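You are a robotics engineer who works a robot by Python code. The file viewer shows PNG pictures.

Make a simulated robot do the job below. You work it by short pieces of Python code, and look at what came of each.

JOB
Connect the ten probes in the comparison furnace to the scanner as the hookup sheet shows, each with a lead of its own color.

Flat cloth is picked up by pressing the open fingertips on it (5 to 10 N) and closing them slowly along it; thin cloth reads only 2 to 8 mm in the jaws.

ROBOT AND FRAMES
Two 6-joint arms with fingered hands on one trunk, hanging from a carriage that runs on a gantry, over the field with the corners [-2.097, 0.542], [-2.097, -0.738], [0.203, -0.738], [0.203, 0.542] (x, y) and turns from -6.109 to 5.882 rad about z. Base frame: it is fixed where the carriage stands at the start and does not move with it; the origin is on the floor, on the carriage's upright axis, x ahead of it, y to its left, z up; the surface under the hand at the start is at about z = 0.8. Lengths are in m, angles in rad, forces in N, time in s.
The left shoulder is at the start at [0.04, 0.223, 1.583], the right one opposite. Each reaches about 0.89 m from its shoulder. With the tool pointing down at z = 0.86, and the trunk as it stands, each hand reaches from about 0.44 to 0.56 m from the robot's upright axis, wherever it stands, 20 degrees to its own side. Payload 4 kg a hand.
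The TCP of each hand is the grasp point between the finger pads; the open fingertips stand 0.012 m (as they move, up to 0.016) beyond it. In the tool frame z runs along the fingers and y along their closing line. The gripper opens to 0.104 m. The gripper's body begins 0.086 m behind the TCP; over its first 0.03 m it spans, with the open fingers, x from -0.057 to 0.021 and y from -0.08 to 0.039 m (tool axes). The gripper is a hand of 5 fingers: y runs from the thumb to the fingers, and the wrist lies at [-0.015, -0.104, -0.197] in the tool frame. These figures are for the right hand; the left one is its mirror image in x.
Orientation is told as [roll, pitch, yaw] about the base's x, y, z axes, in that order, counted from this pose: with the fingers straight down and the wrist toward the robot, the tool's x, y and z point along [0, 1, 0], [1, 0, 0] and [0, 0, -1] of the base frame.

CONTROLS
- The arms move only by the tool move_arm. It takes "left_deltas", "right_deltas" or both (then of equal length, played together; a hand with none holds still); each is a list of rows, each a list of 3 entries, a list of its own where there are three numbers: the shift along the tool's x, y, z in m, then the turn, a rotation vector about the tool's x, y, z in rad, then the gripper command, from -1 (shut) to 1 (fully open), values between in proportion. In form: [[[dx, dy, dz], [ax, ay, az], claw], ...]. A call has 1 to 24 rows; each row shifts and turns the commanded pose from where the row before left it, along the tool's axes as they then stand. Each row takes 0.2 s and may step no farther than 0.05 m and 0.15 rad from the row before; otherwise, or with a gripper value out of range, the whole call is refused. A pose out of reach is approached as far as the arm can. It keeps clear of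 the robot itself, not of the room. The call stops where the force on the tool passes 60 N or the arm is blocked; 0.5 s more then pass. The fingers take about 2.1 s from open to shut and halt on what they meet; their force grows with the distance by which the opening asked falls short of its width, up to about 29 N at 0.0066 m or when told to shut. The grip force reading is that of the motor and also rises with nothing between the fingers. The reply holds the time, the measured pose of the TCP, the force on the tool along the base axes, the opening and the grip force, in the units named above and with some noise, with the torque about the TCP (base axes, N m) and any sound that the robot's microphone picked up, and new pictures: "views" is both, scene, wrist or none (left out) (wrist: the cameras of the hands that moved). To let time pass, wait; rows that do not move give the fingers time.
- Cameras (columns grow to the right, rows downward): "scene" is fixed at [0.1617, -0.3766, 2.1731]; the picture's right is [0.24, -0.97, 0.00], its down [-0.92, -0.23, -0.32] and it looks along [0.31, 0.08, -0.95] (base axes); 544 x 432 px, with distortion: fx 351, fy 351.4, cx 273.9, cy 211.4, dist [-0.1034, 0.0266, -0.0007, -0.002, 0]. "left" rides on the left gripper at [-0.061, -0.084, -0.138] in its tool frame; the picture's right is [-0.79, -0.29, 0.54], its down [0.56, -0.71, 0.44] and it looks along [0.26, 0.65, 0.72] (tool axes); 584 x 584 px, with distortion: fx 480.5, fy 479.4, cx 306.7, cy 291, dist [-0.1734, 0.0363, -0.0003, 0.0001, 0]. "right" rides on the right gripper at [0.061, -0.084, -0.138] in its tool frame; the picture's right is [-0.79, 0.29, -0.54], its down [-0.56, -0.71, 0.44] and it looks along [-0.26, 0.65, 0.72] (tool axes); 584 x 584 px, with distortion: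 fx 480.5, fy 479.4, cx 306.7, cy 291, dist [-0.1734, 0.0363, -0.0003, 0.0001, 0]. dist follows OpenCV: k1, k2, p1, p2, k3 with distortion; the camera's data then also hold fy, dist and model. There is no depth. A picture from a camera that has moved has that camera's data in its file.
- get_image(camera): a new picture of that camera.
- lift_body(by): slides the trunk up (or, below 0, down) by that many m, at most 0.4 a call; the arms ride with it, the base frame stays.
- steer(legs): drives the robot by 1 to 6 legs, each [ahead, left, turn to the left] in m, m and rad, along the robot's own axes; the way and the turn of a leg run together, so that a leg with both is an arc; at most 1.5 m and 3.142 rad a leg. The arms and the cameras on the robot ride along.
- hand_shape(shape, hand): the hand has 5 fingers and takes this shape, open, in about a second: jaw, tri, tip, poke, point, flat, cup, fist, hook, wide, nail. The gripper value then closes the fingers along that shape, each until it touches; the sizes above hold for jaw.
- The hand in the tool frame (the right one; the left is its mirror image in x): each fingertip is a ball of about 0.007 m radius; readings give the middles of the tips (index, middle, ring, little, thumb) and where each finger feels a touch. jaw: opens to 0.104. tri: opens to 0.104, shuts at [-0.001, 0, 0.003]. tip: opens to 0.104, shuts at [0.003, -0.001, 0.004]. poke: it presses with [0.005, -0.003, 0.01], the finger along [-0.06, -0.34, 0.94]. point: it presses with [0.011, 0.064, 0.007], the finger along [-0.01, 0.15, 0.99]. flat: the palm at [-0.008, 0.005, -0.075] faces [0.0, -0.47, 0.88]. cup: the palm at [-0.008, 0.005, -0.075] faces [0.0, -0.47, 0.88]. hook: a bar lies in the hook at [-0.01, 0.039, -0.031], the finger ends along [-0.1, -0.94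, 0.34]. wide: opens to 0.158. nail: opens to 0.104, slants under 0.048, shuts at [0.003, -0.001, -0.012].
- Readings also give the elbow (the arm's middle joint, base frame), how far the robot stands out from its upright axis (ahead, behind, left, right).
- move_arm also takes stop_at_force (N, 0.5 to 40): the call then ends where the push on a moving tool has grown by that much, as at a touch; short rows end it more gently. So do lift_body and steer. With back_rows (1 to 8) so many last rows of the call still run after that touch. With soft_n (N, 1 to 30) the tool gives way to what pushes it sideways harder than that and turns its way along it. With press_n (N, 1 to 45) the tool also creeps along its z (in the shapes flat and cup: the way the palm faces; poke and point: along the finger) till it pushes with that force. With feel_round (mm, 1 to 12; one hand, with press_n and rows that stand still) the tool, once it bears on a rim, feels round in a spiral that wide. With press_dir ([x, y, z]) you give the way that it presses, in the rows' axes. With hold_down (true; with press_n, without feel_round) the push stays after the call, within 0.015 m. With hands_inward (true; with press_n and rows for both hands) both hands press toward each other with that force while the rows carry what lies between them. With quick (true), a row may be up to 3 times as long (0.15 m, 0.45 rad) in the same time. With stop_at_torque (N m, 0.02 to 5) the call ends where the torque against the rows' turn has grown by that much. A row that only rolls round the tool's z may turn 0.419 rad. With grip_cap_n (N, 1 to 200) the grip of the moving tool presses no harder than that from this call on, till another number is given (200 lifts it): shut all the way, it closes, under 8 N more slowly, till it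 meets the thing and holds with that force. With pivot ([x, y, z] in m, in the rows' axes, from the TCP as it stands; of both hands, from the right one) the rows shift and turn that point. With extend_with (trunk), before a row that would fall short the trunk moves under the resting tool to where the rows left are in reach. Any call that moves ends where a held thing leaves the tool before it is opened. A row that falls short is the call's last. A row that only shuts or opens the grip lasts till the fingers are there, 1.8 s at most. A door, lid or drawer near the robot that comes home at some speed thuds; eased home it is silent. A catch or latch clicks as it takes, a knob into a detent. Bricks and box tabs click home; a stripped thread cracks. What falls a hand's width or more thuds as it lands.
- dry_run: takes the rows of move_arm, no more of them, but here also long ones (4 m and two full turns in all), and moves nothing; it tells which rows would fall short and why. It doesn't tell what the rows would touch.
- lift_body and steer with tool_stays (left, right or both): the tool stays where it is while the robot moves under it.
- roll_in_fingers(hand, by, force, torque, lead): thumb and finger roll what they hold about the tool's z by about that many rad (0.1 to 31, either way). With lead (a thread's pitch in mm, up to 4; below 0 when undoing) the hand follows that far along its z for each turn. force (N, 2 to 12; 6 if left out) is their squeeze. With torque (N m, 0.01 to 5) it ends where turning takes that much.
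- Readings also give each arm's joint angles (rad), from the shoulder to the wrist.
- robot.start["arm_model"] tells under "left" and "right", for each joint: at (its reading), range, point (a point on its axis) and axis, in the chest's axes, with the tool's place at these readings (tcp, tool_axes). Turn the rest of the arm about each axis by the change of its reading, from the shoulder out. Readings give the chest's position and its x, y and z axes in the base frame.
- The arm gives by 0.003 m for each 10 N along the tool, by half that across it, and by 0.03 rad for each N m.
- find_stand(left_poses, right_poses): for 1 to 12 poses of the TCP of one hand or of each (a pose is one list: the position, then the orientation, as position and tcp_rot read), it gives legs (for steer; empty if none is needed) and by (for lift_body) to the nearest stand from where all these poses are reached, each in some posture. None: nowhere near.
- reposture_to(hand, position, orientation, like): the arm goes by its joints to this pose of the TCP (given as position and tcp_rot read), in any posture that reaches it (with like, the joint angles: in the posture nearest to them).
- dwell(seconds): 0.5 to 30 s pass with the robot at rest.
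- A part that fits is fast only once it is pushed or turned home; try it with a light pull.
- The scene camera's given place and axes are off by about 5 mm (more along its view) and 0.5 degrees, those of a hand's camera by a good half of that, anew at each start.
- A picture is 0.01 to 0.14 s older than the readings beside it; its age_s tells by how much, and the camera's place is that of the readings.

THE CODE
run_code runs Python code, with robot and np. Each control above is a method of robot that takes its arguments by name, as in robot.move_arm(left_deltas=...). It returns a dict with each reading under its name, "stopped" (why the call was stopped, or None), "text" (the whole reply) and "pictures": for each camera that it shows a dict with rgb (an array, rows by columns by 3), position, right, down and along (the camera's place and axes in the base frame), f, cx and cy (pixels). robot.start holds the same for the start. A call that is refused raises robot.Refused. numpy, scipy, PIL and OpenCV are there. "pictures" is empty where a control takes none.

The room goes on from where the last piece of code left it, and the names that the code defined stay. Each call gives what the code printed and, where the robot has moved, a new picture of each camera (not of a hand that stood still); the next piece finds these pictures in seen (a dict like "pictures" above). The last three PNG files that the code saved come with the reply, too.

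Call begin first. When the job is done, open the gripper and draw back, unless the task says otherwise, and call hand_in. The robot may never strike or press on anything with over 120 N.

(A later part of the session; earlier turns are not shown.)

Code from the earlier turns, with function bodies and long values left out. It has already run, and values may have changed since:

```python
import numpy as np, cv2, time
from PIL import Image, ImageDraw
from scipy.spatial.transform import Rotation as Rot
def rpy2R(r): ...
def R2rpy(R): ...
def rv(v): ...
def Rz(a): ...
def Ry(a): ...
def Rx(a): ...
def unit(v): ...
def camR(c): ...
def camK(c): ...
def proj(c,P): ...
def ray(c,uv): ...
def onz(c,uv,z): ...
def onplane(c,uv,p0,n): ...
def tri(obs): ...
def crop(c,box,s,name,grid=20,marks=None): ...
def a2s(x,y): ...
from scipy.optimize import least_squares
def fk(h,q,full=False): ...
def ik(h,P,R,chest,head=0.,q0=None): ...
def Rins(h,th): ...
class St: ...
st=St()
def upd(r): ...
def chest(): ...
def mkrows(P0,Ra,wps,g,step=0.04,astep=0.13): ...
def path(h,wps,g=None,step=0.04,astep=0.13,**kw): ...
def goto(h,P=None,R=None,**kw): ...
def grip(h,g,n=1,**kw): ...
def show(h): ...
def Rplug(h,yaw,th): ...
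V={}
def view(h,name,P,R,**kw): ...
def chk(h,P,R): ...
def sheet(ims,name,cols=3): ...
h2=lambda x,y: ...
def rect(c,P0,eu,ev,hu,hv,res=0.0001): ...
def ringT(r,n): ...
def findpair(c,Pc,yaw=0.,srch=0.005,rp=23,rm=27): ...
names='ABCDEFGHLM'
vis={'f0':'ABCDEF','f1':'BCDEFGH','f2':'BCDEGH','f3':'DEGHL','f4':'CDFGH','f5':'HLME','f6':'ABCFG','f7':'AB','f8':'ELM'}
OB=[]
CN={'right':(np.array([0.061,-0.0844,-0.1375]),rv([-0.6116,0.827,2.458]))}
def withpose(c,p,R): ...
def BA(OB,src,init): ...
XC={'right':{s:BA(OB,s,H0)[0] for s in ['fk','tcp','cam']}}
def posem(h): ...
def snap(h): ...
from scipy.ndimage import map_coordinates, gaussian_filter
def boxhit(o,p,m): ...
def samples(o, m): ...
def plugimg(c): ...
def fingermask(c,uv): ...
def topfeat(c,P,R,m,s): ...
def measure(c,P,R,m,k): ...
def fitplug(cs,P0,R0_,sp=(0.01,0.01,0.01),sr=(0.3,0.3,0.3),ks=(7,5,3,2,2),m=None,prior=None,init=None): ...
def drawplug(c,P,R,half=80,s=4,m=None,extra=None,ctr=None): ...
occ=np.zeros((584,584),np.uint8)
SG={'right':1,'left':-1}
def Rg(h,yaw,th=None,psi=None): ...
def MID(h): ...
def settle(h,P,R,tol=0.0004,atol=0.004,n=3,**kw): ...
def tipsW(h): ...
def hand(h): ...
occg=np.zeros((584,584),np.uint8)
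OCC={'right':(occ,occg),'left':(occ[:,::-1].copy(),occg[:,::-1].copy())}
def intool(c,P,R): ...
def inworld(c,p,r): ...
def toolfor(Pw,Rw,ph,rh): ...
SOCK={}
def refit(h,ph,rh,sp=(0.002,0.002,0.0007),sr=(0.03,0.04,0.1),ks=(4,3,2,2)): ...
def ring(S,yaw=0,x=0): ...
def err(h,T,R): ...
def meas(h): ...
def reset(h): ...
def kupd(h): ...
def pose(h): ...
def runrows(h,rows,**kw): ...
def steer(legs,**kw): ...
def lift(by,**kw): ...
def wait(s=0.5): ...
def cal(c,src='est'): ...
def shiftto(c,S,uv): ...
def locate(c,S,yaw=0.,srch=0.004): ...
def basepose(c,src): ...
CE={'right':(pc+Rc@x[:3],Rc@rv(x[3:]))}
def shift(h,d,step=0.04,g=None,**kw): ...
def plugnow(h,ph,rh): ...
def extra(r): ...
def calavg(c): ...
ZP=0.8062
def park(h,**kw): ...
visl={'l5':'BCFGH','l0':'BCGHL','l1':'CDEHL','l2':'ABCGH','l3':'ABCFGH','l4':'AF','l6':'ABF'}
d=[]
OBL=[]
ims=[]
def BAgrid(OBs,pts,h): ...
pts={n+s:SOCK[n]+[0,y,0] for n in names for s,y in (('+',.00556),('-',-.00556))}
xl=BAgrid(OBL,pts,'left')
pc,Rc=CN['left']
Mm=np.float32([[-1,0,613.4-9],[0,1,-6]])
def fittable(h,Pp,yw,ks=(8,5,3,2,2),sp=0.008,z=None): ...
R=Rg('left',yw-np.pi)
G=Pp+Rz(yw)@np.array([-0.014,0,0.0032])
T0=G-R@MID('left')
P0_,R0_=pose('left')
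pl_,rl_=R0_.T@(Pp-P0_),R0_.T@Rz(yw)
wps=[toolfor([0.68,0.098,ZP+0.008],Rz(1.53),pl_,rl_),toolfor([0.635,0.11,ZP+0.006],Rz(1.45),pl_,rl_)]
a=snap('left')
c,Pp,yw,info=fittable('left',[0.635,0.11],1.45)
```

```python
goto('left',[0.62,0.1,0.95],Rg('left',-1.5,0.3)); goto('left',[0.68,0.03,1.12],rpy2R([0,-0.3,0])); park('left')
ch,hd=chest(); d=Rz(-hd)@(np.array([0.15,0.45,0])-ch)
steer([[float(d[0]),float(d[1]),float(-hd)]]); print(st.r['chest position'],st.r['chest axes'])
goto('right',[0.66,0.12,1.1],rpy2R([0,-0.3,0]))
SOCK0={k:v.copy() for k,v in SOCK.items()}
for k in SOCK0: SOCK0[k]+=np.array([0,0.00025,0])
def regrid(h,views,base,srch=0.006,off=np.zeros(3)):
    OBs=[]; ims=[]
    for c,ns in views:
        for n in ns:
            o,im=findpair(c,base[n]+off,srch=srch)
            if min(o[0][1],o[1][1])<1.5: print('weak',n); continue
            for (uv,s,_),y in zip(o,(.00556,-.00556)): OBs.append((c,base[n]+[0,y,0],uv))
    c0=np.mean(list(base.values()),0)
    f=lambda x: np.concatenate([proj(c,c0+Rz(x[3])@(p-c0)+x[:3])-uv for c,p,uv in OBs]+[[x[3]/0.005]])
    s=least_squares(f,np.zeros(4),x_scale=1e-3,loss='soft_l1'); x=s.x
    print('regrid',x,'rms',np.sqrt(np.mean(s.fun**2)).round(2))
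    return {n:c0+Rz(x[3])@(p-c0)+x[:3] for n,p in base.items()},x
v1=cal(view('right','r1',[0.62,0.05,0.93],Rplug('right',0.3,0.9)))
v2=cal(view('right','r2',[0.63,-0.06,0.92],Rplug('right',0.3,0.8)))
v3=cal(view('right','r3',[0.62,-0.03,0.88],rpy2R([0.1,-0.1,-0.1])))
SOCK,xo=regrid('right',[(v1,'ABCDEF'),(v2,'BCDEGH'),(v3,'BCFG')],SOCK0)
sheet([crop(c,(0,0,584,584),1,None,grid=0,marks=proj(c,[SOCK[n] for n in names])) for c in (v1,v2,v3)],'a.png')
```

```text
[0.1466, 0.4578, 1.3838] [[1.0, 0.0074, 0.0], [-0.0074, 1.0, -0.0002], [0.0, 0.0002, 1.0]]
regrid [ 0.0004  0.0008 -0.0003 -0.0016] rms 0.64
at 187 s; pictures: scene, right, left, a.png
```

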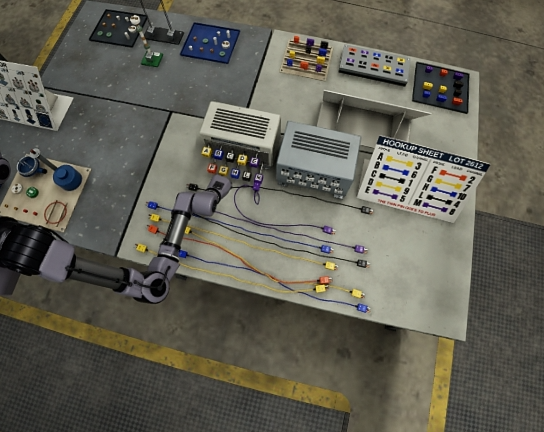

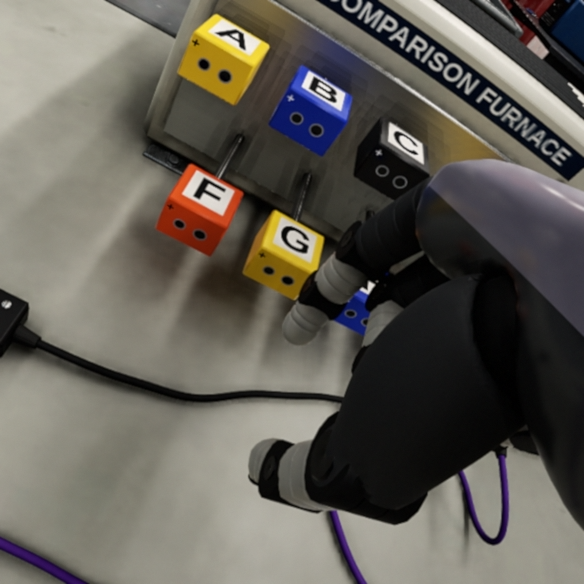

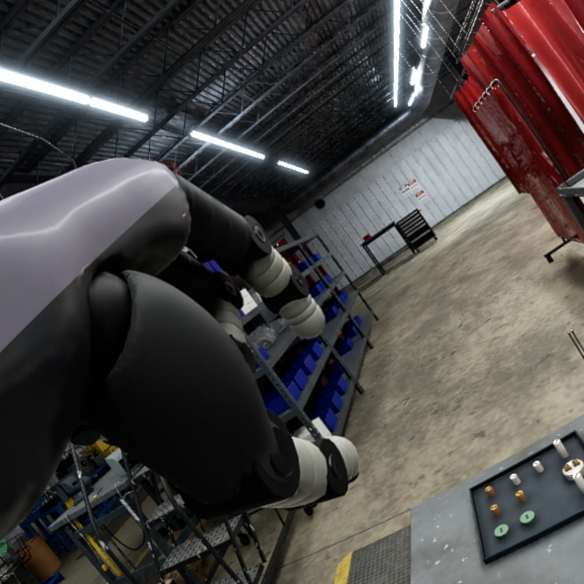

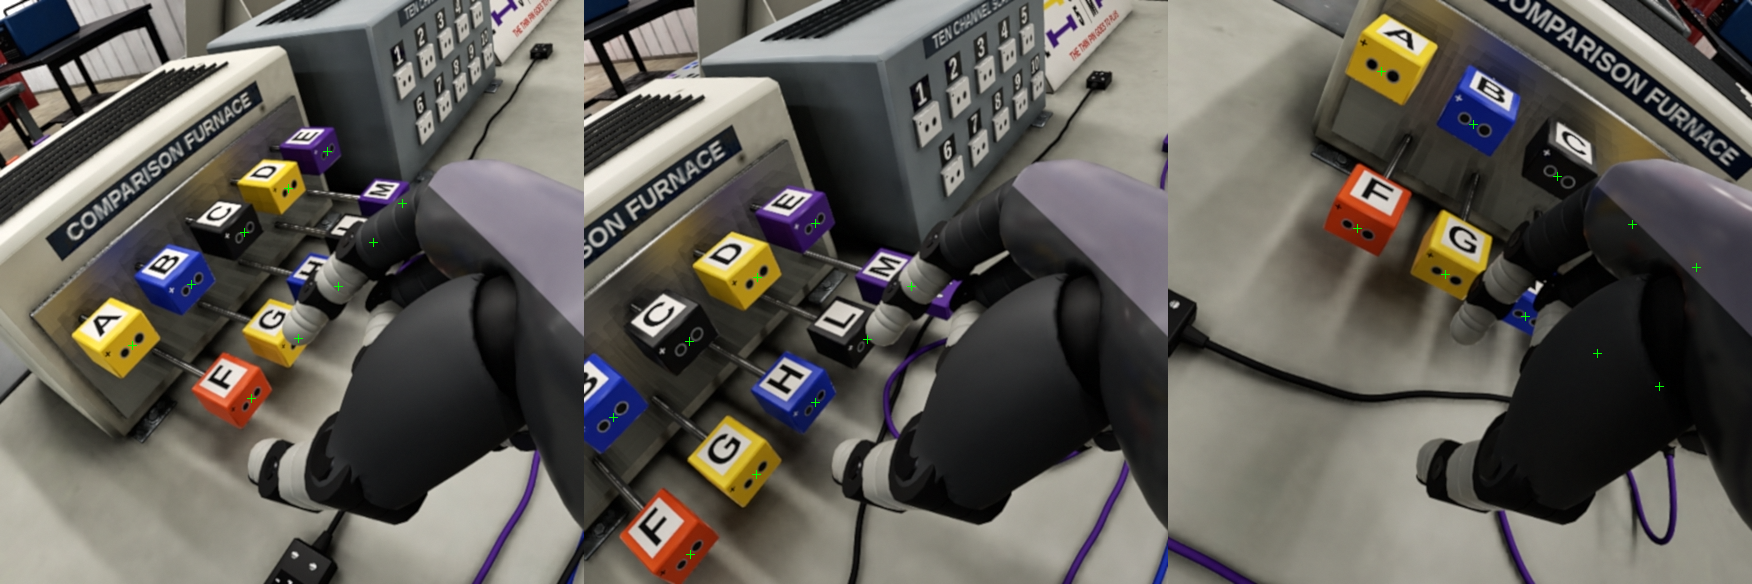

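```python
lib7=r'''
ZP=0.8063
def search(h,Pp,yw,rad=0.008,dy=0.0):
    c=cal(snap(h)); c['occ']=OCC[h][0]; best=None
    for a in (0,-1,1):
        for b in (0,-1,1):
          for w in ((0,) if dy==0 else (0,-dy,dy)):
            P0=np.array([Pp[0]+a*rad*0.7,Pp[1]+b*rad*0.7,ZP])
            try: P,Rp,info=fitplug([c],P0,Rz(yw+w),sp=(0.02,0.02,0.0002),sr=(0.003,0.003,0.4),ks=(9,6,4,2))
            except Exception as e: continue
            sc=info['inl']*info['n']+10*len(info['T'][0])
            if best is None or sc>best[0]: best=(sc,P,Rp,info)
    sc,P,Rp,info=best; e=Rot.from_matrix(Rp).as_euler('xyz')
    print(' search',P,round(e[2],3),'score %.0f inl %.2f'%(sc,info['inl']),len(info['T'][0]))
    return c,P,e[2],sc
def grasppose(h,Pp,yw,back=0.018,th=None):
    R=Rg(h,yw,th); G=np.array([Pp[0],Pp[1],ZP])+Rz(yw)@np.array([-back,0,0.003]); return G-R@MID(h),R
def hover(h,Pp,yw,g=-0.25,dy=0.,th=None,rad=0.008):
    T0,R=grasppose(h,Pp,yw,th=th); a=Rz(yw)@np.array([1,0,0.])
    T1=T0+[0,0,0.035]-a*0.012+Rz(yw)@np.array([0,SG[h]*0.012,0])
    for T in (T0,T1+[0,0,0.03]):
        k=chk(h,T,R)
        if k[0]>1e-3 or k[1]<0.05: print('  reach?',k)
    P,_=pose(h)
    path(h,[(T1+[0,0,0.035],R),(T1,R)],g=g); wait()
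    c,Pp,yw,sc=search(h,Pp,yw,rad=rad,dy=dy)
    st.plug=(Pp,yw); st.ims=[drawplug(c,Pp,Rz(yw),half=100,s=3)]
    return sc
def pick(h,back=0.018,th=None,side=0.,g=None,up=0.025):
    Pp,yw=st.plug; sd=Rz(yw)@np.array([0,side,0])
    T0,R=grasppose(h,Pp,yw,back,th); goto(h,T0+sd+[0,0,0.014],R,step=0.01,g=g); wait()
    c,P2,y2,info=fittable(h,Pp,yw,ks=(4,3,2,2),sp=0.003)
    if info['inl']>0.6 and np.linalg.norm(P2-Pp)<0.003: Pp=(Pp+2*P2)/3; yw=(yw+y2)/2
    T0,R=grasppose(h,Pp,yw,back,th); T0=T0+sd
    r=goto(h,T0+[0,0,0.004],R,step=0.005,stop_at_force=3)
    if not r['stopped']: r=shift(h,[0,0,-0.007],step=0.001,stop_at_force=2.5)
    tz=tipsW(h)[[0,4],2]; print(' tips z',tz,st.r.get(h+'_touch'))
    if tz.min()>0.8112: print('TOO HIGH'); st.ims.append(crop(snap(h),(200,280,400,480),3,None)); return False
    wait(); c=cal(snap(h)); c['occ']=OCC[h][0]
    P2,R2,info=fitplug([c],Pp,Rz(yw),sp=(0.003,0.003,0.0002),sr=(0.003,0.003,0.05),ks=(4,3,2,2))
    if info['inl']>0.6: Pp=P2; yw=(yw+Rot.from_matrix(R2).as_euler('xyz')[2])/2
    p0,r0=intool(c,Pp,Rz(yw))
    grip(h,-1,3,grip_cap_n=8); grip(h,-1,3,grip_cap_n=200)
    c,P,Rp=refit(h,p0,r0,sp=(0.002,0.003,0.0003),sr=(0.02,0.015,0.1),ks=(7,5,3,2,2)); st.ph,st.rh=intool(c,P,Rp)
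    shift(h,[0,0,up],step=0.008); wait(); hand(h)
    c,P,Rp=refit(h,st.ph,st.rh,sp=(0.001,0.001,0.0003),sr=(0.015,0.03,0.05)); st.ph,st.rh=intool(c,P,Rp)
    st.ims.append(drawplug(c,P,Rp,half=100,s=3))
    return True
def carry(h,pl,step=0.02,astep=0.08):
    wps=[toolfor(p,Rz(y),st.ph,st.rh) for p,y in pl]
    for w in wps:
        k=chk(h,*w)
        if k[0]>1e-3 or k[1]<0.05 or k[2][1]<-0.19: print('  reach?',k)
    return path(h,wps,step=step,astep=astep)
def align(h,S,dz=0.0003):
    carry(h,[(S+[-0.034,0,0.0],0)],step=0.01); wait()
    c,P,Rp=refit(h,st.ph,st.rh,sp=(0.001,0.001,0.0003),sr=(0.015,0.04,0.08),ks=(6,4,3,2,2)); st.ph,st.rh=intool(c,P,Rp)
    S2,sc=locate(c,S); print(' socket',((S2-S)*1000).round(1),round(sc,1))
    if sc<0.6 or np.linalg.norm(S2-S)>0.0025: S2=S; print('  socket not seen')
    carry(h,[(S2+[-0.021,0,dz],0)],step=0.01); wait()
    c,P,Rp=refit(h,st.ph,st.rh,sp=(0.001,0.001,0.0002),sr=(0.01,0.015,0.03),ks=(3,2,2)); st.ph,st.rh=intool(c,P,Rp)
    S3,sc=locate(c,S2,srch=0.002); print(' socket',((S3-S)*1000).round(1),round(sc,1))
    if sc<0.5 or np.linalg.norm(S3-S2)>0.0015: S3=S2; print('  socket not seen')
    tip=P+Rp@np.array([0.014,0,0]); d=S3+[0,0,dz]-tip; print(' tip to hole',(d*1000).round(1),np.degrees(Rot.from_matrix(Rp).as_rotvec()).round(1))
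    st.ims.append(drawplug(c,P,Rp,half=100,s=3,extra=ring(S3),ctr=P+[0.005,0,0]))
    shift(h,[0,d[1],d[2]]); st.S=S3
def depth(h):
    P,R=meas(h); return (P+R@st.ph-st.S)
def enter(h):
    d=plugnow(h,st.ph,st.rh)[0]-st.S
    r=shift(h,[-0.009-d[0],0,0],step=0.001,stop_at_force=4)
    f=wait()[h+'_mean force']; d=plugnow(h,st.ph,st.rh)[0]-st.S
    c,P,Rp=refit(h,st.ph,st.rh,sp=(0.001,0.001,0.0005),sr=(0.02,0.08,0.08))
    print(' entered',(d*1000).round(1),f,'seen',((P-st.S)*1000).round(1))
    st.ims.append(drawplug(c,P,Rp,half=100,s=3,extra=ring(st.S),ctr=P+[0.005,0,0]))
    return (not r['stopped']) and f[0]>-4.5 and (P-st.S)[0]>-0.0125
def push(h,n=14,fmax=21):
    snapd=False; st.adv=0
    for i in range(n):
        f=np.array(st.r.get(h+'_mean force',st.r[h+'_ft_force'])); lat=np.clip(f[1:]*0.00025,-0.0007,0.0007)*(np.abs(f[1:])>0.8)
        r=shift(h,[0.002,lat[0],lat[1]],step=0.0011,stop_at_force=12); w=wait(); f=w[h+'_mean force']; st.adv+=0.002
        snapd=any('snap' in str(x.get('heard','')) or 'click' in str(x.get('heard','')) for x in (r,w))
        print('  ',(depth(h)*1000).round(1),f,st.r[h+'_grip_force'],'SNAP' if snapd else '')
        if snapd or f[0]<-fmax or depth(h)[0]>0.007: break
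    return snapd
def release(h,g=-0.3,away=(-0.03,0,0.03)):
    for i in range(10):
        f=np.array(st.r.get(h+'_mean force',st.r[h+'_ft_force'])); lat=np.clip(f[1:]*0.00025,-0.0007,0.0007)*(np.abs(f[1:])>0.8)
        shift(h,[-0.003 if f[0]<-4 else -0.0015,lat[0],lat[1]]); f=wait()[h+'_mean force']
        if f[0]>2.0: break
    print(' pull',f)
    st.ims.append(crop(snap(h),(200,280,400,480),3,None))
    shift(h,[0.001,0,0])
    grip(h,g,2); hand(h)
    shift(h,[-0.002,0,0.018],step=0.005,stop_at_force=4)
    if not st.r['stopped']: shift(h,away,step=0.015)
    c=snap(h); u,v=proj(cal(c),st.S); st.ims.append(crop(c,(u-100,v-100,u+100,v+100),3,None))
def out(name='a.png',cols=3): sheet(st.ims,name,min(cols,len(st.ims))); st.ims=[]
'''
open('lib7.py','w').write(lib7); exec(lib7)
goto('right',[0.6,0.05,0.92],Rg('right',1.5,0.4))
sc=hover('right',[0.635,0.112],1.55)
if sc>60: pick('right')
out()
```

```text
search [0.6327 0.1117 0.8063] 1.571 score 91 inl 0.97 2
 table fit [0.6333 0.1119 0.8063] [0.    0.    1.573] inl 0.95 64 2
STOPPED: stopped in row 4 (right hand): the force on the tool changed by as much as was asked; the commanded pose now lies on the row's line, as far along as the tool got
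 tips z [0.8095 0.8111] [[0.0039, 0.0269, 0.0122], None, None, None, None]
 inhand d [-0.7  0.9 -0. ] [-0.7 -0.2  2.2] inl 0.64 33
w 0.0194 gf 13.0 tips [[0.0069, 0.0151, 0.0039], [-0.0003, -0.0192, 0.0032]] touch [[0.0061, 0.0108, 0.0032], None, None, None, [0.0003, -0.0146, 0.0028]] F [0.6, -0.5, 0.2]
 inhand d [0.9 1.4 0.1] [ 0.2  0.2 -0.6] inl 0.91 66
at 200 s; pictures: scene, right, a.png
```

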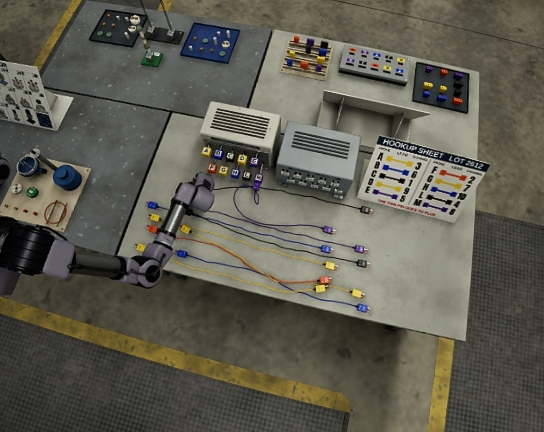

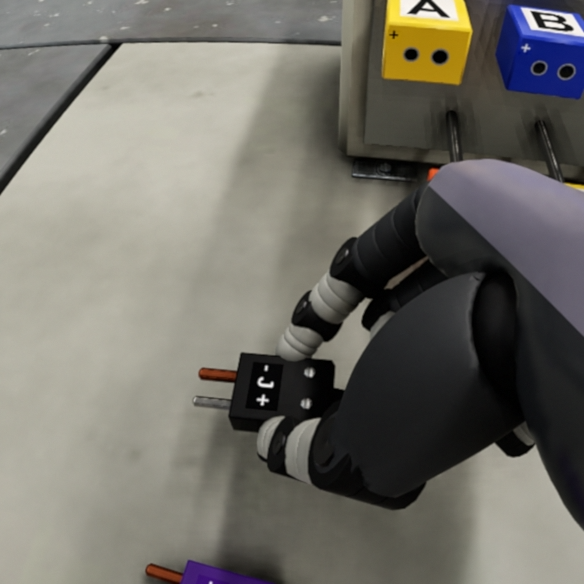

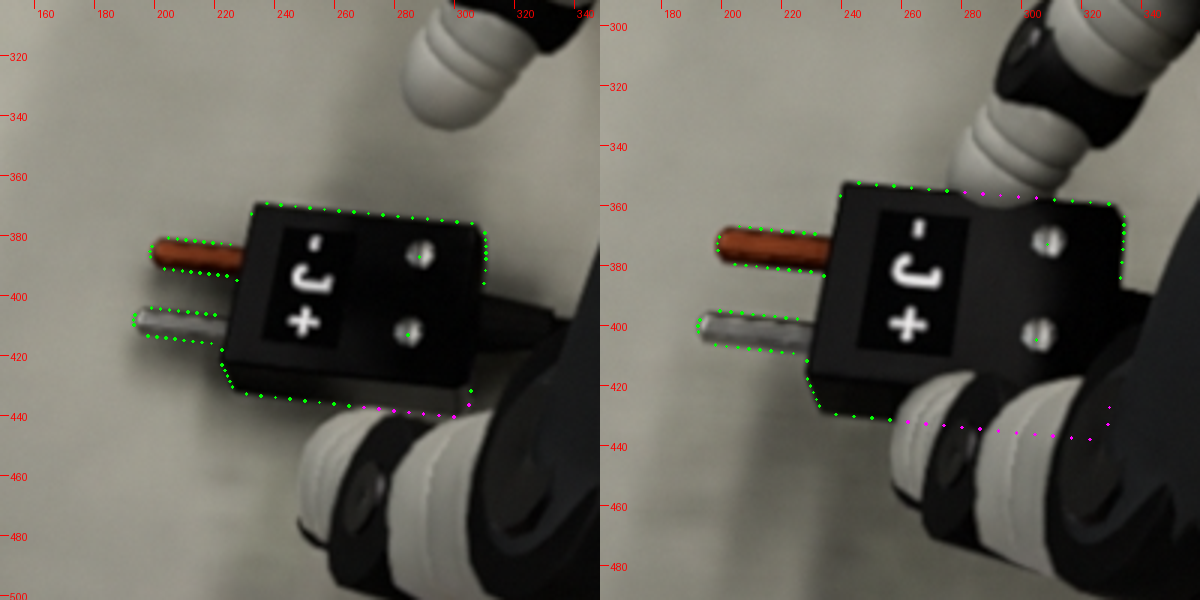

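```python
S=SOCK['L']
carry('right',[([0.62,0.09,0.89],1.4),([0.61,-0.02,0.90],0.7),(S+[-0.06,0.01,0.03],0.1)])
align('right',S)
ok=enter('right'); print(ok)
out()
```

```text
inhand d [-0.3  0.4  0.1] [0.3 0.7 1. ] inl 0.87 53
 socket [-0.9 -0.7 -0.1] 1.3
 inhand d [-0.3  0.2  0. ] [0.1 0.1 0.6] inl 0.74 54
 socket [-0.5 -2.4  0.8] 0.7
  socket not seen
 tip to hole [ 7.2 -1.  -0.1] [0.  0.2 0.8]
STOPPED: stopped in row 11 (right hand): the force on the tool changed by as much as was asked; the commanded pose now lies on the row's line, as far along as the tool got
 inhand d [-0.5 -0.   0. ] [1.1 0.8 1. ] inl 0.81 57
 entered [-15.    0.4  -0.6] [-1.86, 0.36, -0.05] seen [-15.6   0.4  -0.6]
False
at 212 s; pictures: scene, right, a.png
```

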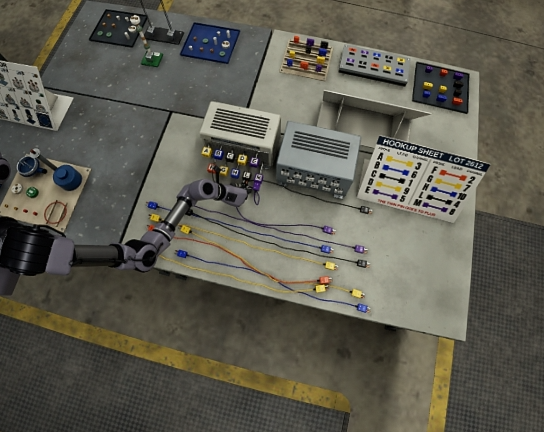

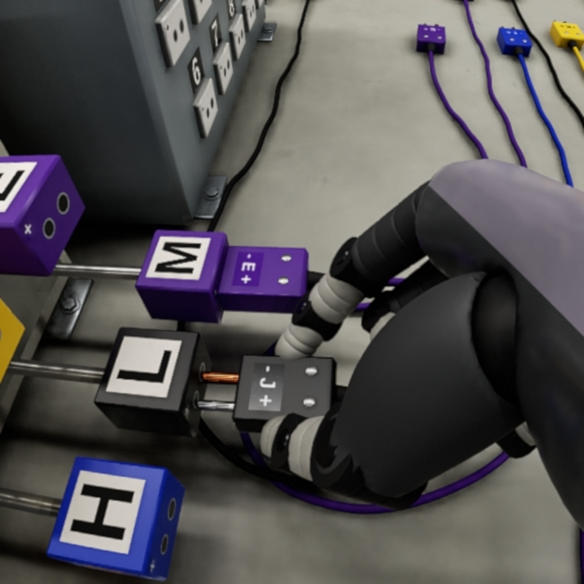

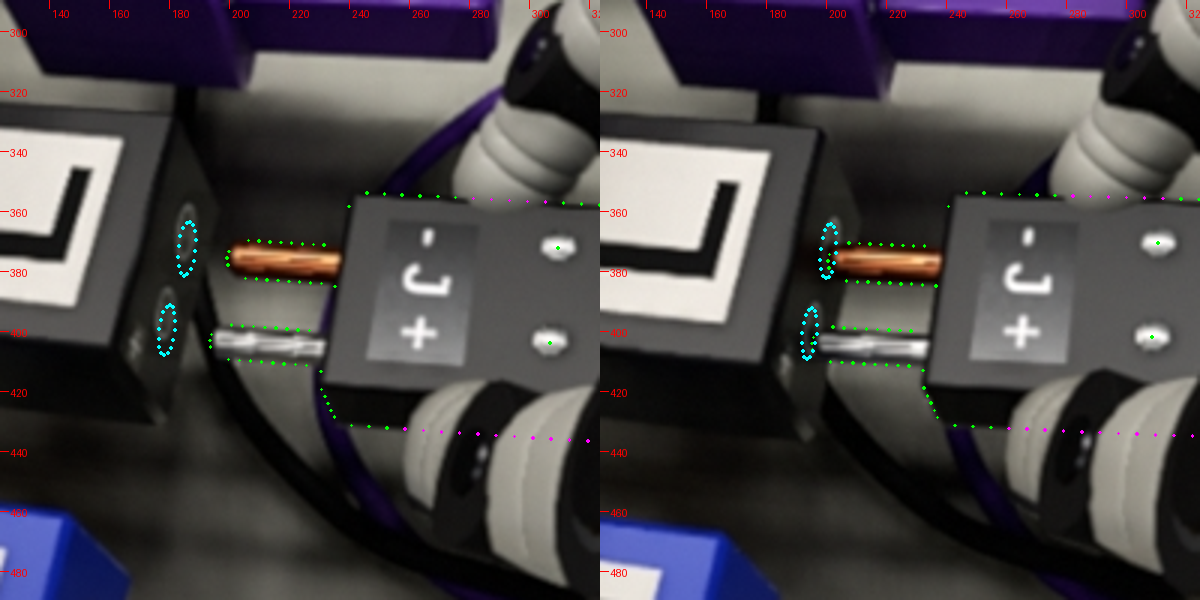

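```python
shift('right',[-0.005,0,0]); wait()
# label geometry from stored views
def labeledges(c,S,g,k=5):
    x0,x1,w,z=g; pts=[]; ns=[]
    for t in np.linspace(0.15,0.85,8):
        pts+= [[x0,(2*t-1)*w,z],[x1,(2*t-1)*w,z],[x0+t*(x1-x0),w,z],[x0+t*(x1-x0),-w,z]]; ns+=[[-1,0,0],[1,0,0],[0,1,0],[0,-1,0]]
    pts=np.array(pts); ns=np.array(ns,float); tg=np.cross(ns,[0,0,1])
    uv=proj(c,S+pts); t2=proj(c,S+pts+tg*1e-4)-uv; n2=np.c_[t2[:,1],-t2[:,0]]; n2/=np.linalg.norm(n2,axis=1)[:,None]
    n2*=np.sign(((proj(c,S+pts+ns*1e-4)-uv)*n2).sum(1))[:,None]
    ts=np.arange(-k-1,k+1.01,0.25); Q=uv[:,None]+n2[:,None]*ts[None,:,None]
    im=gaussian_filter(c['rgb'].min(2).astype(np.float32),0.5)
    pr=map_coordinates(im,[Q[...,1],Q[...,0]],order=1,mode='nearest'); G=np.clip(pr[:,:-6]-pr[:,6:],0,None); tt=ts[3:-3]
    j=(G*np.exp(-0.5*(tt/k)**2)).argmax(1); mx=G[np.arange(len(G)),j]
    wv=np.clip(G-0.6*mx[:,None],0,None)*(np.abs(tt[None]-tt[j][:,None])<1.3); d=(wv*tt).sum(1)/(wv.sum(1)+1e-9)
    return pts,uv+n2*d[:,None],n2,(mx>25)*((uv.min(1)>3)&(uv.max(1)<580))
c=calavg(V['f2'])
print([tri([(calavg(V['f2']),h2(*a)),(calavg(V['f1']),h2(*b))])[0]-SOCK0['G'] for a,b in [((290,892),(322,837)),((382,911),(372,860)),((340,993),(326,921)),((250,969),(272,893))]])
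```

```text
[array([ 0.032 , -0.0087,  0.0065]), array([ 0.0066, -0.0094,  0.0113]), array([0.0088, 0.0099, 0.008 ]), array([0.0298, 0.012 , 0.0097])]
at 213 s; pictures: scene, right
```

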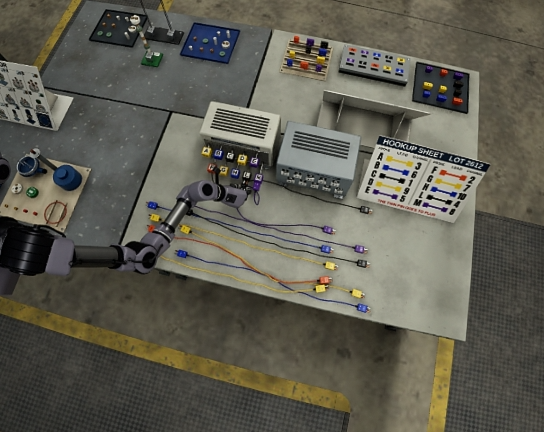

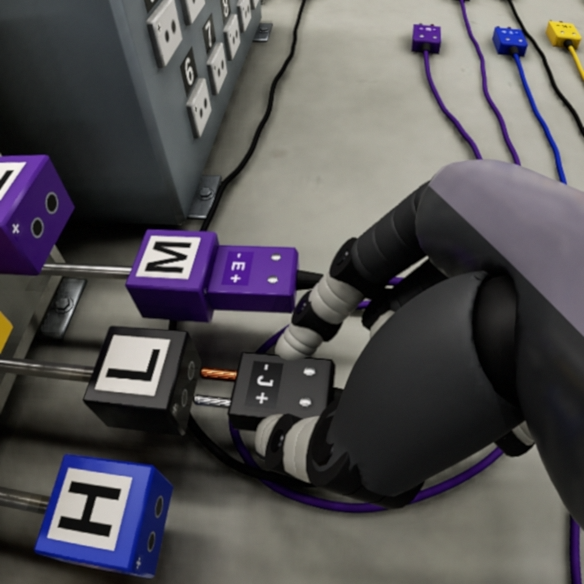

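```python
SOCKN={}
for i,n in enumerate('ABCDE'): SOCKN[n]=np.array([0.7433,0.0538-0.05*i,0.9039])
for i,n in enumerate('FGHLM'): SOCKN[n]=np.array([0.7033,0.0288-0.05*i,0.8439])
g=np.array([0.0055,0.0265,0.0105,0.0115])
vv=['f0','f1','f2','f3','f4','f6','f8']; cams={v:calavg(V[v]) for v in vv}; xs=np.zeros((len(vv),6))
def camd(c,x,ctr): 
    D=rv(x[3:]); return withpose(c,ctr+D@(c['position']-ctr)+x[:3],D@camR(c))
ctr=np.array([0.71,-0.06,0.87])
for k in (6,4,3,2):
    E={}
    for i,v in enumerate(vv):
        c=camd(cams[v],xs[i],ctr); E[v]=[]
        for n in vis[v]:
            pts,uv,n2,ok=labeledges(c,SOCKN[n],g,k); ok=ok&(occ[np.clip(uv[:,1].astype(int),0,583),np.clip(uv[:,0].astype(int),0,583)]==0)
            E[v].append((n,uv,n2,ok))
    def lpts(g):
        x0,x1,w,z=g; pts=[]
        for t in np.linspace(0.15,0.85,8): pts+= [[x0,(2*t-1)*w,z],[x1,(2*t-1)*w,z],[x0+t*(x1-x0),w,z],[x0+t*(x1-x0),-w,z]]
        return np.array(pts)
    def f(x):
        g=x[:4]; res=[]; dl=x[4:7]
        for i,v in enumerate(vv):
            xi=x[7+6*i:13+6*i]; c=camd(cams[v],xi,ctr)
            SS={n:SOCKN[n]+(dl/2 if n in 'ABCDE' else -dl/2) for n in names}
            for n,uv,n2,ok in E[v]: res.append(((proj(c,SS[n]+lpts(g))-uv)*n2).sum(1)*ok*0.5)
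            for o in OB:
                if o[0]==v: res.append(proj(c,SS[o[1][0]]+[0,0.00556*(1 if o[1][1]=='+' else -1),0])-o[2])
            res.append(xi/np.array([.0007]*3+[.003]*3)*0.2)
        return np.concatenate(res)
    s=least_squares(f,np.r_[g,0,0,0,xs.ravel()],x_scale=1e-3,loss='cauchy',f_scale=0.5); g=s.x[:4]; xs=s.x[7:].reshape(-1,6)
    print(g,s.x[4:7],np.sqrt(np.mean(s.fun**2)))
print(xs*1000); LAB=g.copy()
```

```text
[0.0062 0.0285 0.0112 0.0123] [ 0.0001 -0.     -0.0001] 0.9809571750639906
[0.0063 0.0287 0.0112 0.0123] [ 0.0004 -0.     -0.0002] 0.15233623264643892
[0.0063 0.0287 0.0112 0.0123] [ 0.0004 -0.     -0.0002] 0.12999705642981055
[0.0063 0.0287 0.0112 0.0123] [ 0.0004 -0.     -0.0002] 0.11017091368246715
[[-0.0227 -0.2455  0.0348 -5.6267 12.2769 -2.7744]
 [-0.1083 -0.1362 -0.0389 -5.1397  9.1504 -2.9262]
 [ 0.3777 -0.662  -0.6566 -3.9005  9.5168  0.819 ]
 [ 0.1137  0.0838 -0.419  -6.0925  5.1805  0.1487]
 [-0.5067 -0.1028 -0.172  -2.1239  4.2986  2.5664]
 [-0.0557 -0.0999  0.1701 -2.0238  6.929  -0.0548]
 [-0.252  -0.109  -0.4453 -3.6156  1.1805  2.4059]]
at 213 s; pictures: none, as the robot has not moved
```

```python
lib8=r'''
def camd(c,x,ctr):
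    D=rv(x[3:]); return withpose(c,ctr+D@(c['position']-ctr)+x[:3],D@camR(c))
def occl(c,uv):
    u=np.clip(np.round(uv).astype(int),0,583); return (c['occ'][u[:,1],u[:,0]]>0)|(uv.min(1)<6)|(uv.max(1)>577)
def camfix(c,n0,free):
    grid=SOCKN if n0 in SOCKN else SCAN
    ctr=grid[n0]; x=np.zeros(6)
    for k in (9,5,3,2):
        c1=camd(c,x,ctr); E=[]; Hh=[]
        for n,S in grid.items():
            if np.dot(S-c1['position'],c1['along'])<0.05 or np.linalg.norm(S-ctr)>0.16: continue
            uv=proj(c1,[S])
            if uv.min()<-60 or uv.max()>640: continue
            if grid is SOCKN:
                pts,uv,n2,ok=labeledges(c1,S,LAB,k); ok=ok&~occl(c,uv)
                if ok.sum()>8: E.append((S+pts,uv,n2,ok))
            hp=[S+[0,.00556,0],S+[0,-.00556,0]]
            if n in free and (k<=5 or grid is not SOCKN) and not occl(c,proj(c1,hp+[S+[0,0.012,0],S-[0,0.012,0]])).any():
                o,im=findpair(c1,S,srch=0.002 if k<=5 else 0.004)
                sc=min(o[0][1],o[1][1])
                if sc>0.6: Hh+=[(hp[0],o[0][0],min(1,sc/2)),(hp[1],o[1][0],min(1,sc/2))]
        def f(x):
            c1=camd(c,x,ctr); res=[((proj(c1,p)-uv)*n2).sum(1)*ok*0.5 for p,uv,n2,ok in E]
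            res+=[(proj(c1,p)-uv)*w for p,uv,w in Hh]
            res+=[x/np.array([.001]*3+[.006]*3)*0.05]*16
            return np.concatenate(res)
        s=least_squares(f,x,x_scale=[1e-3]*3+[5e-3]*3,loss='cauchy',f_scale=max(0.4,k/5)); x=s.x
    print(' camfix',(x[:3]*1000).round(1),np.degrees(x[3:]).round(1),'labels',len(E),'holes',len(Hh),'med %.2f'%np.median(np.abs(s.fun[s.fun!=0][:-96])))
    return x,ctr
FREE=set('ABCDEFGHL')
def relook(h,n,**kw):
    c,P,Rp=refit(h,st.ph,st.rh,**kw); st.ph,st.rh=intool(c,P,Rp)
    x,ctr=camfix(c,n,FREE); D=rv(x[3:])
    Sv=ctr-D.T@x[:3]
    return c,P,Rp,Sv
def align(h,n,dz=0.0003,first=True):
    S=(SOCKN if n in SOCKN else SCAN)[n]
    if first:
        carry(h,[(S+[-0.032,0,0.0],0)],step=0.01); wait()
        c,P,Rp,S=relook(h,n,sp=(0.001,0.001,0.0003),sr=(0.015,0.04,0.08),ks=(6,4,3,2,2))
        carry(h,[(S+[-0.021,0,dz],0)],step=0.01)
    for i in range(3):
        wait()
        c,P,Rp,S=relook(h,n,sp=(0.001,0.001,0.0002),sr=(0.01,0.015,0.03),ks=(4,3,2,2))
        tip=P+Rp@np.array([0.014,0,0]); d=S+[0,0,dz]-tip; print(' tip to hole',(d*1000).round(1),np.degrees(Rot.from_matrix(Rp).as_rotvec()).round(1))
        st.S=S
        if np.hypot(d[1],d[2])<0.0005: break
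        shift(h,[0,d[1],d[2]])
    st.ims.append(drawplug(c,P,Rp,half=100,s=3,extra=ring(S),ctr=P+[0.005,0,0]))
    st.gap=S[0]-P[0]
def enter(h):
    r=shift(h,[st.gap-0.009,0,0],step=0.001,stop_at_force=4)
    f=wait()[h+'_mean force']; d=plugnow(h,st.ph,st.rh)[0]-st.S
    c,P,Rp=refit(h,st.ph,st.rh,sp=(0.001,0.001,0.0005),sr=(0.02,0.08,0.08))
    print(' entered',(d*1000).round(1),f,'seen',((P-st.S)*1000).round(1))
    st.ims.append(drawplug(c,P,Rp,half=100,s=3,extra=ring(st.S),ctr=P+[0.005,0,0]))
    return f[0]>-5.5 and (P-st.S)[0]>-0.0125
'''
open('lib8.py','w').write(lib8); exec(lib8)
for i,n in enumerate('ABCDE'): SOCKN[n]=np.array([0.7437,0.0540-0.05*i,0.9038])
for i,n in enumerate('FGHLM'): SOCKN[n]=np.array([0.7033,0.0290-0.05*i,0.8440])
align('right','L',first=False)
ok=enter('right'); print(ok)
out()
```

```text
inhand d [ 0.5 -1.1  0. ] [ 0.3  0.1 -1.8] inl 0.75 56
 camfix [ 1.2  0.4 -0.5] [-0.1  0.6  0.1] labels 3 holes 6 med 0.08
 tip to hole [4.4 0.2 1.6] [ 0.3  0.4 -1. ]
 inhand d [-0.1  0.5 -0. ] [0.2 0.2 0.1] inl 0.80 54
 camfix [ 1.   0.  -0.6] [-0.1  0.6  0.1] labels 4 holes 6 med 0.07
 tip to hole [ 4.6 -0.4 -0.2] [ 0.5  0.6 -0.8]
 inhand d [-1.   0.2  0. ] [1.1 0.5 1.5] inl 0.78 54
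 entered [-9.2  0.4  0.8] [-1.25, -0.78, -0.15] seen [-10.2   0.6   0.8]
True
at 218 s; pictures: scene, right, a.png
```

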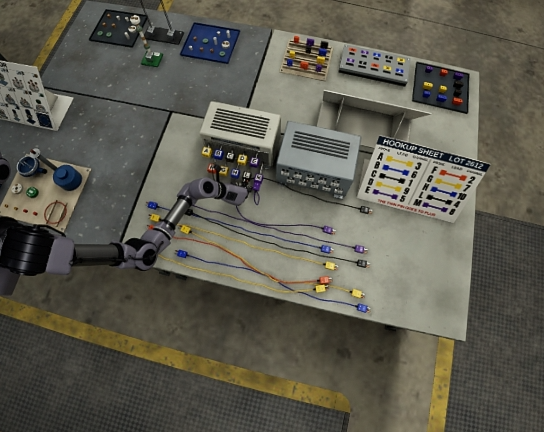

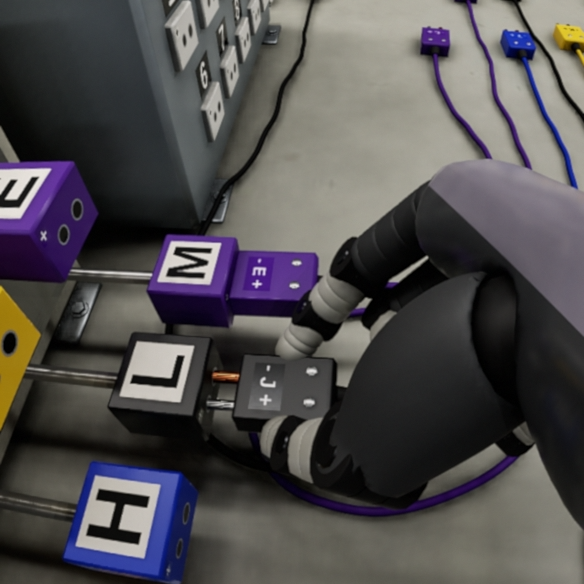

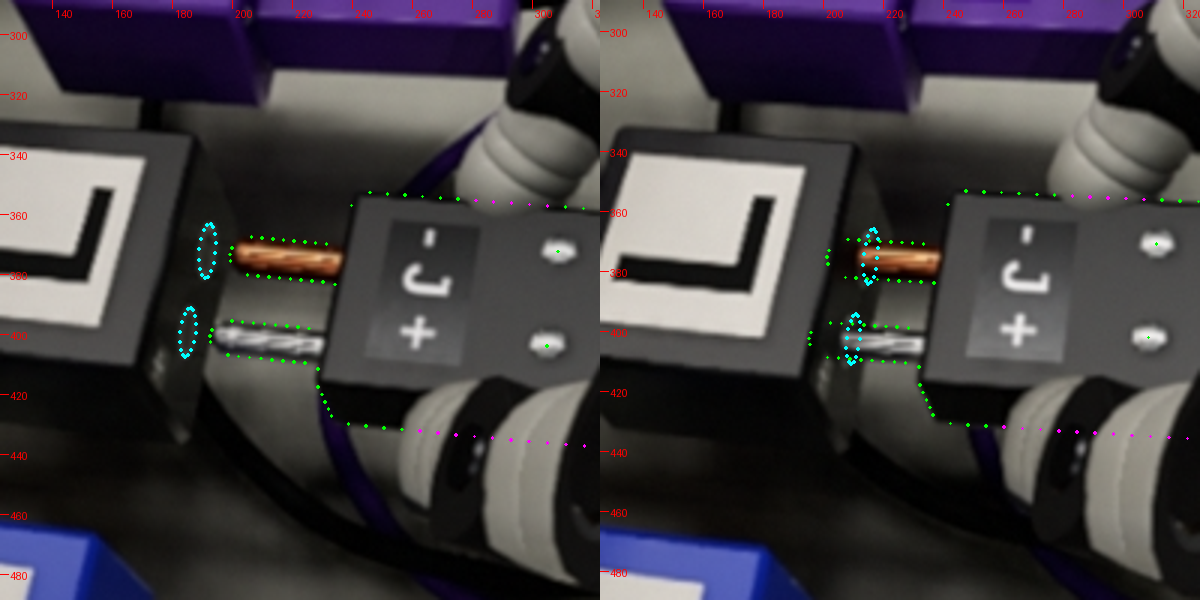

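```python
ok=push('right')
if ok: release('right'); FREE.discard('L'); out()
```

```text
[-9.1 -0.5  0.1] [-2.18, -1.41, 0.24] 29.0 
   [-8.3 -1.2  0.4] [-4.25, -0.71, 0.62] 29.1 
   [-5.5 -0.8  0.9] [-3.51, 0.31, 0.51] 28.9 
   [-3.2  0.2 -0.2] [-6.65, 0.76, 1.48] 28.6 
   [-3.1 -0.1  0.7] [-8.48, 0.67, 1.53] 29.3 
   [-1.8  0.3  0.4] [-9.81, 0.38, 1.32] 29.4 
   [-1.2  1.   0.3] [-11.85, 0.73, 2.08] 28.8 
heard snap
   [2.9 1.5 0.1] [-10.29, 1.57, 1.4] 29.3 SNAP
 pull [3.47, 0.81, -2.26]
w 0.0379 gf 0.0 tips [[0.0073, 0.0252, 0.0037], [0.0001, -0.0269, 0.0031]] touch None F [0.2, 0.3, 0.3]
at 236 s; pictures: scene, right, a.png
```

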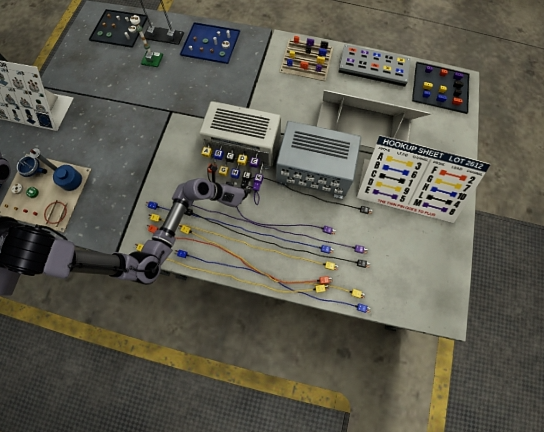

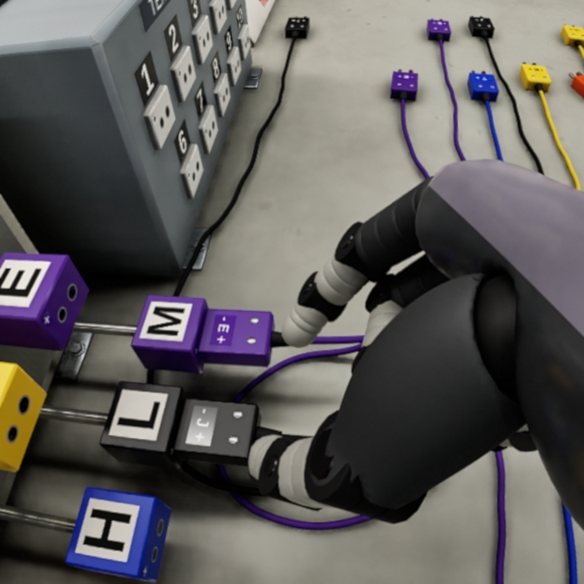

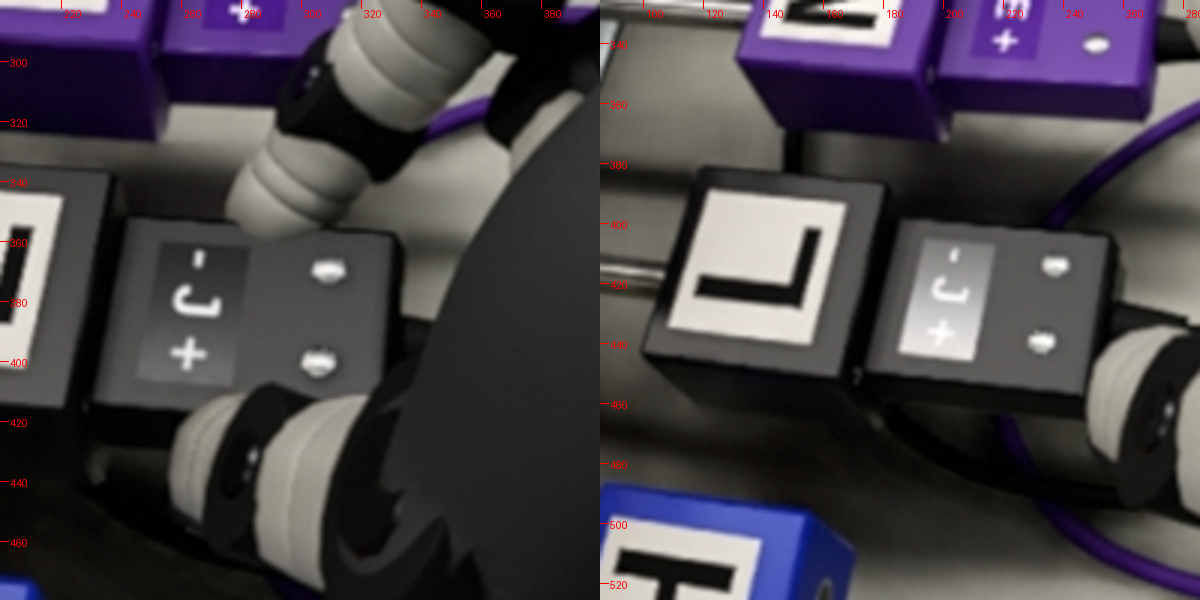

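```python
goto('right',[0.6,-0.03,0.93],Rg('right',0.6))
goto('right',[0.55,0.04,0.89],Rg('right',1.5,0.4)); wait()
c=cal(snap('right'))
def topview(c,x0,x1,y0,y1,z=0.8126,res=0.0003,name=None,grid=0.02):
    im=Image.fromarray(rect(c,[(x0+x1)/2,(y0+y1)/2,z],[0,-1,0],[-1,0,0],(y1-y0)/2,(x1-x0)/2,res)); d=ImageDraw.Draw(im)
    for x in np.arange(np.ceil(x0/grid)*grid,x1,grid):
        v=(x1-x)/res; d.line([0,v,10,v],fill=(255,0,0)); d.text((12,v-5),'%.2f'%x,fill=(255,0,0))
        for y in np.arange(np.ceil(y0/grid)*grid,y1,grid):
            u=(y1-y)/res; d.point([(u,v),(u+1,v),(u,v+1),(u+1,v+1)],fill=(255,0,0))
    for y in np.arange(np.ceil(y0/grid)*grid,y1,grid):
        u=(y1-y)/res; d.line([u,0,u,10],fill=(255,0,0)); d.text((u+2,10),'%.2f'%y,fill=(255,0,0))
    if name: im.save(name)
    return im
topview(c,0.47,0.63,0.02,0.18,res=0.0002,name='a.png')
for p,y in (([0.566,0.122],1.5),([0.532,0.102],1.5)): search('right',p,y,dy=0.15)
```

```text
search [0.5612 0.1216 0.8063] 1.478 score 99 inl 0.96 2
 search [0.5263 0.0999 0.8063] 1.5 score 55 inl 0.46 2
at 240 s; pictures: scene, right, a.png
```

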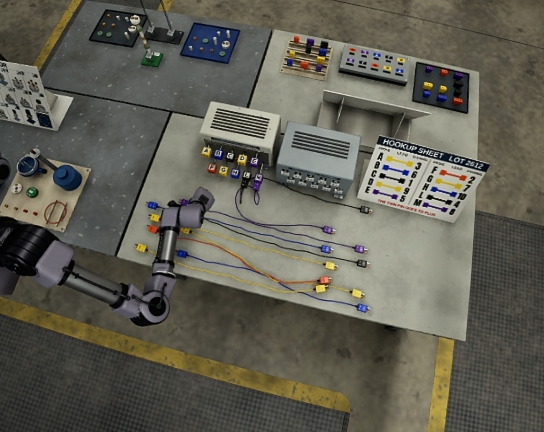

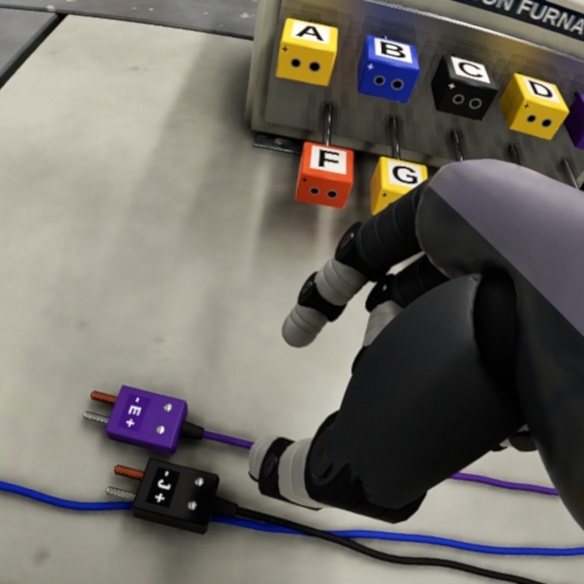

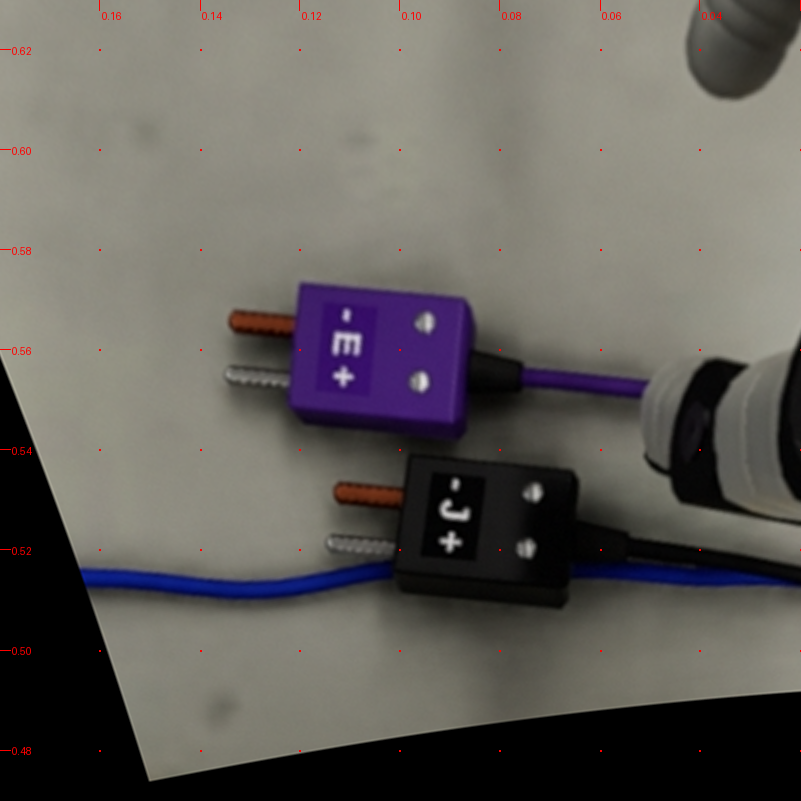

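```python
def slide(h,Pp,yw,d,back=0.017,th=0.45,f=3.0):
    R=Rg(h,yw,th,0); G=np.array([Pp[0],Pp[1],0.8127])+Rz(yw)@np.array([-back,0,0.010]); T=G-R@np.array([0.003*SG[h],-0.001,0.004])
    goto(h,T+[0,0,0.03],R,g=-0.95); grip(h,-0.95,1)
    goto(h,T+[0,0,0.005],R,step=0.01,stop_at_force=3)
    r=shift(h,[0,0,-0.012],step=0.001,stop_at_force=2.5); print(tipsW(h)[[0,4],2],st.r.get(h+'_touch'))
    if not r['stopped']: print('no touch'); return
    shift(h,[0,0,-0.0006]); print(wait()[h+'_mean force'])
    shift(h,[d[0],d[1],0],step=0.004); print(wait()[h+'_mean force'])
    shift(h,[0,0,0.035],step=0.012)
slide('right',[0.5612,0.1216],1.478,[0.035,0.005])
sc=hover('right',[0.596,0.1266],1.478,dy=0.2); out()
```

```text
STOPPED: stopped in row 8 (right hand): the force on the tool changed by as much as was asked; the commanded pose now lies on the row's line, as far along as the tool got
[0.8242 0.822 ] [None, None, None, None, [-0.0056, -0.0119, 0.012]]
[0.26, -0.28, 0.75]
[0.07, -0.05, 0.15]
numpy/_core/fromnumeric.py:3860: RuntimeWarning: Mean of empty slice.
  return _methods._mean(a, axis=axis, dtype=dtype,
numpy/_core/_methods.py:144: RuntimeWarning: invalid value encountered in scalar divide
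  ret = ret.dtype.type(ret / rcount)
 search [0.5881 0.1338 0.8063] 1.468 score 7 inl 1.00 0
at 251 s; pictures: scene, right, a.png
```

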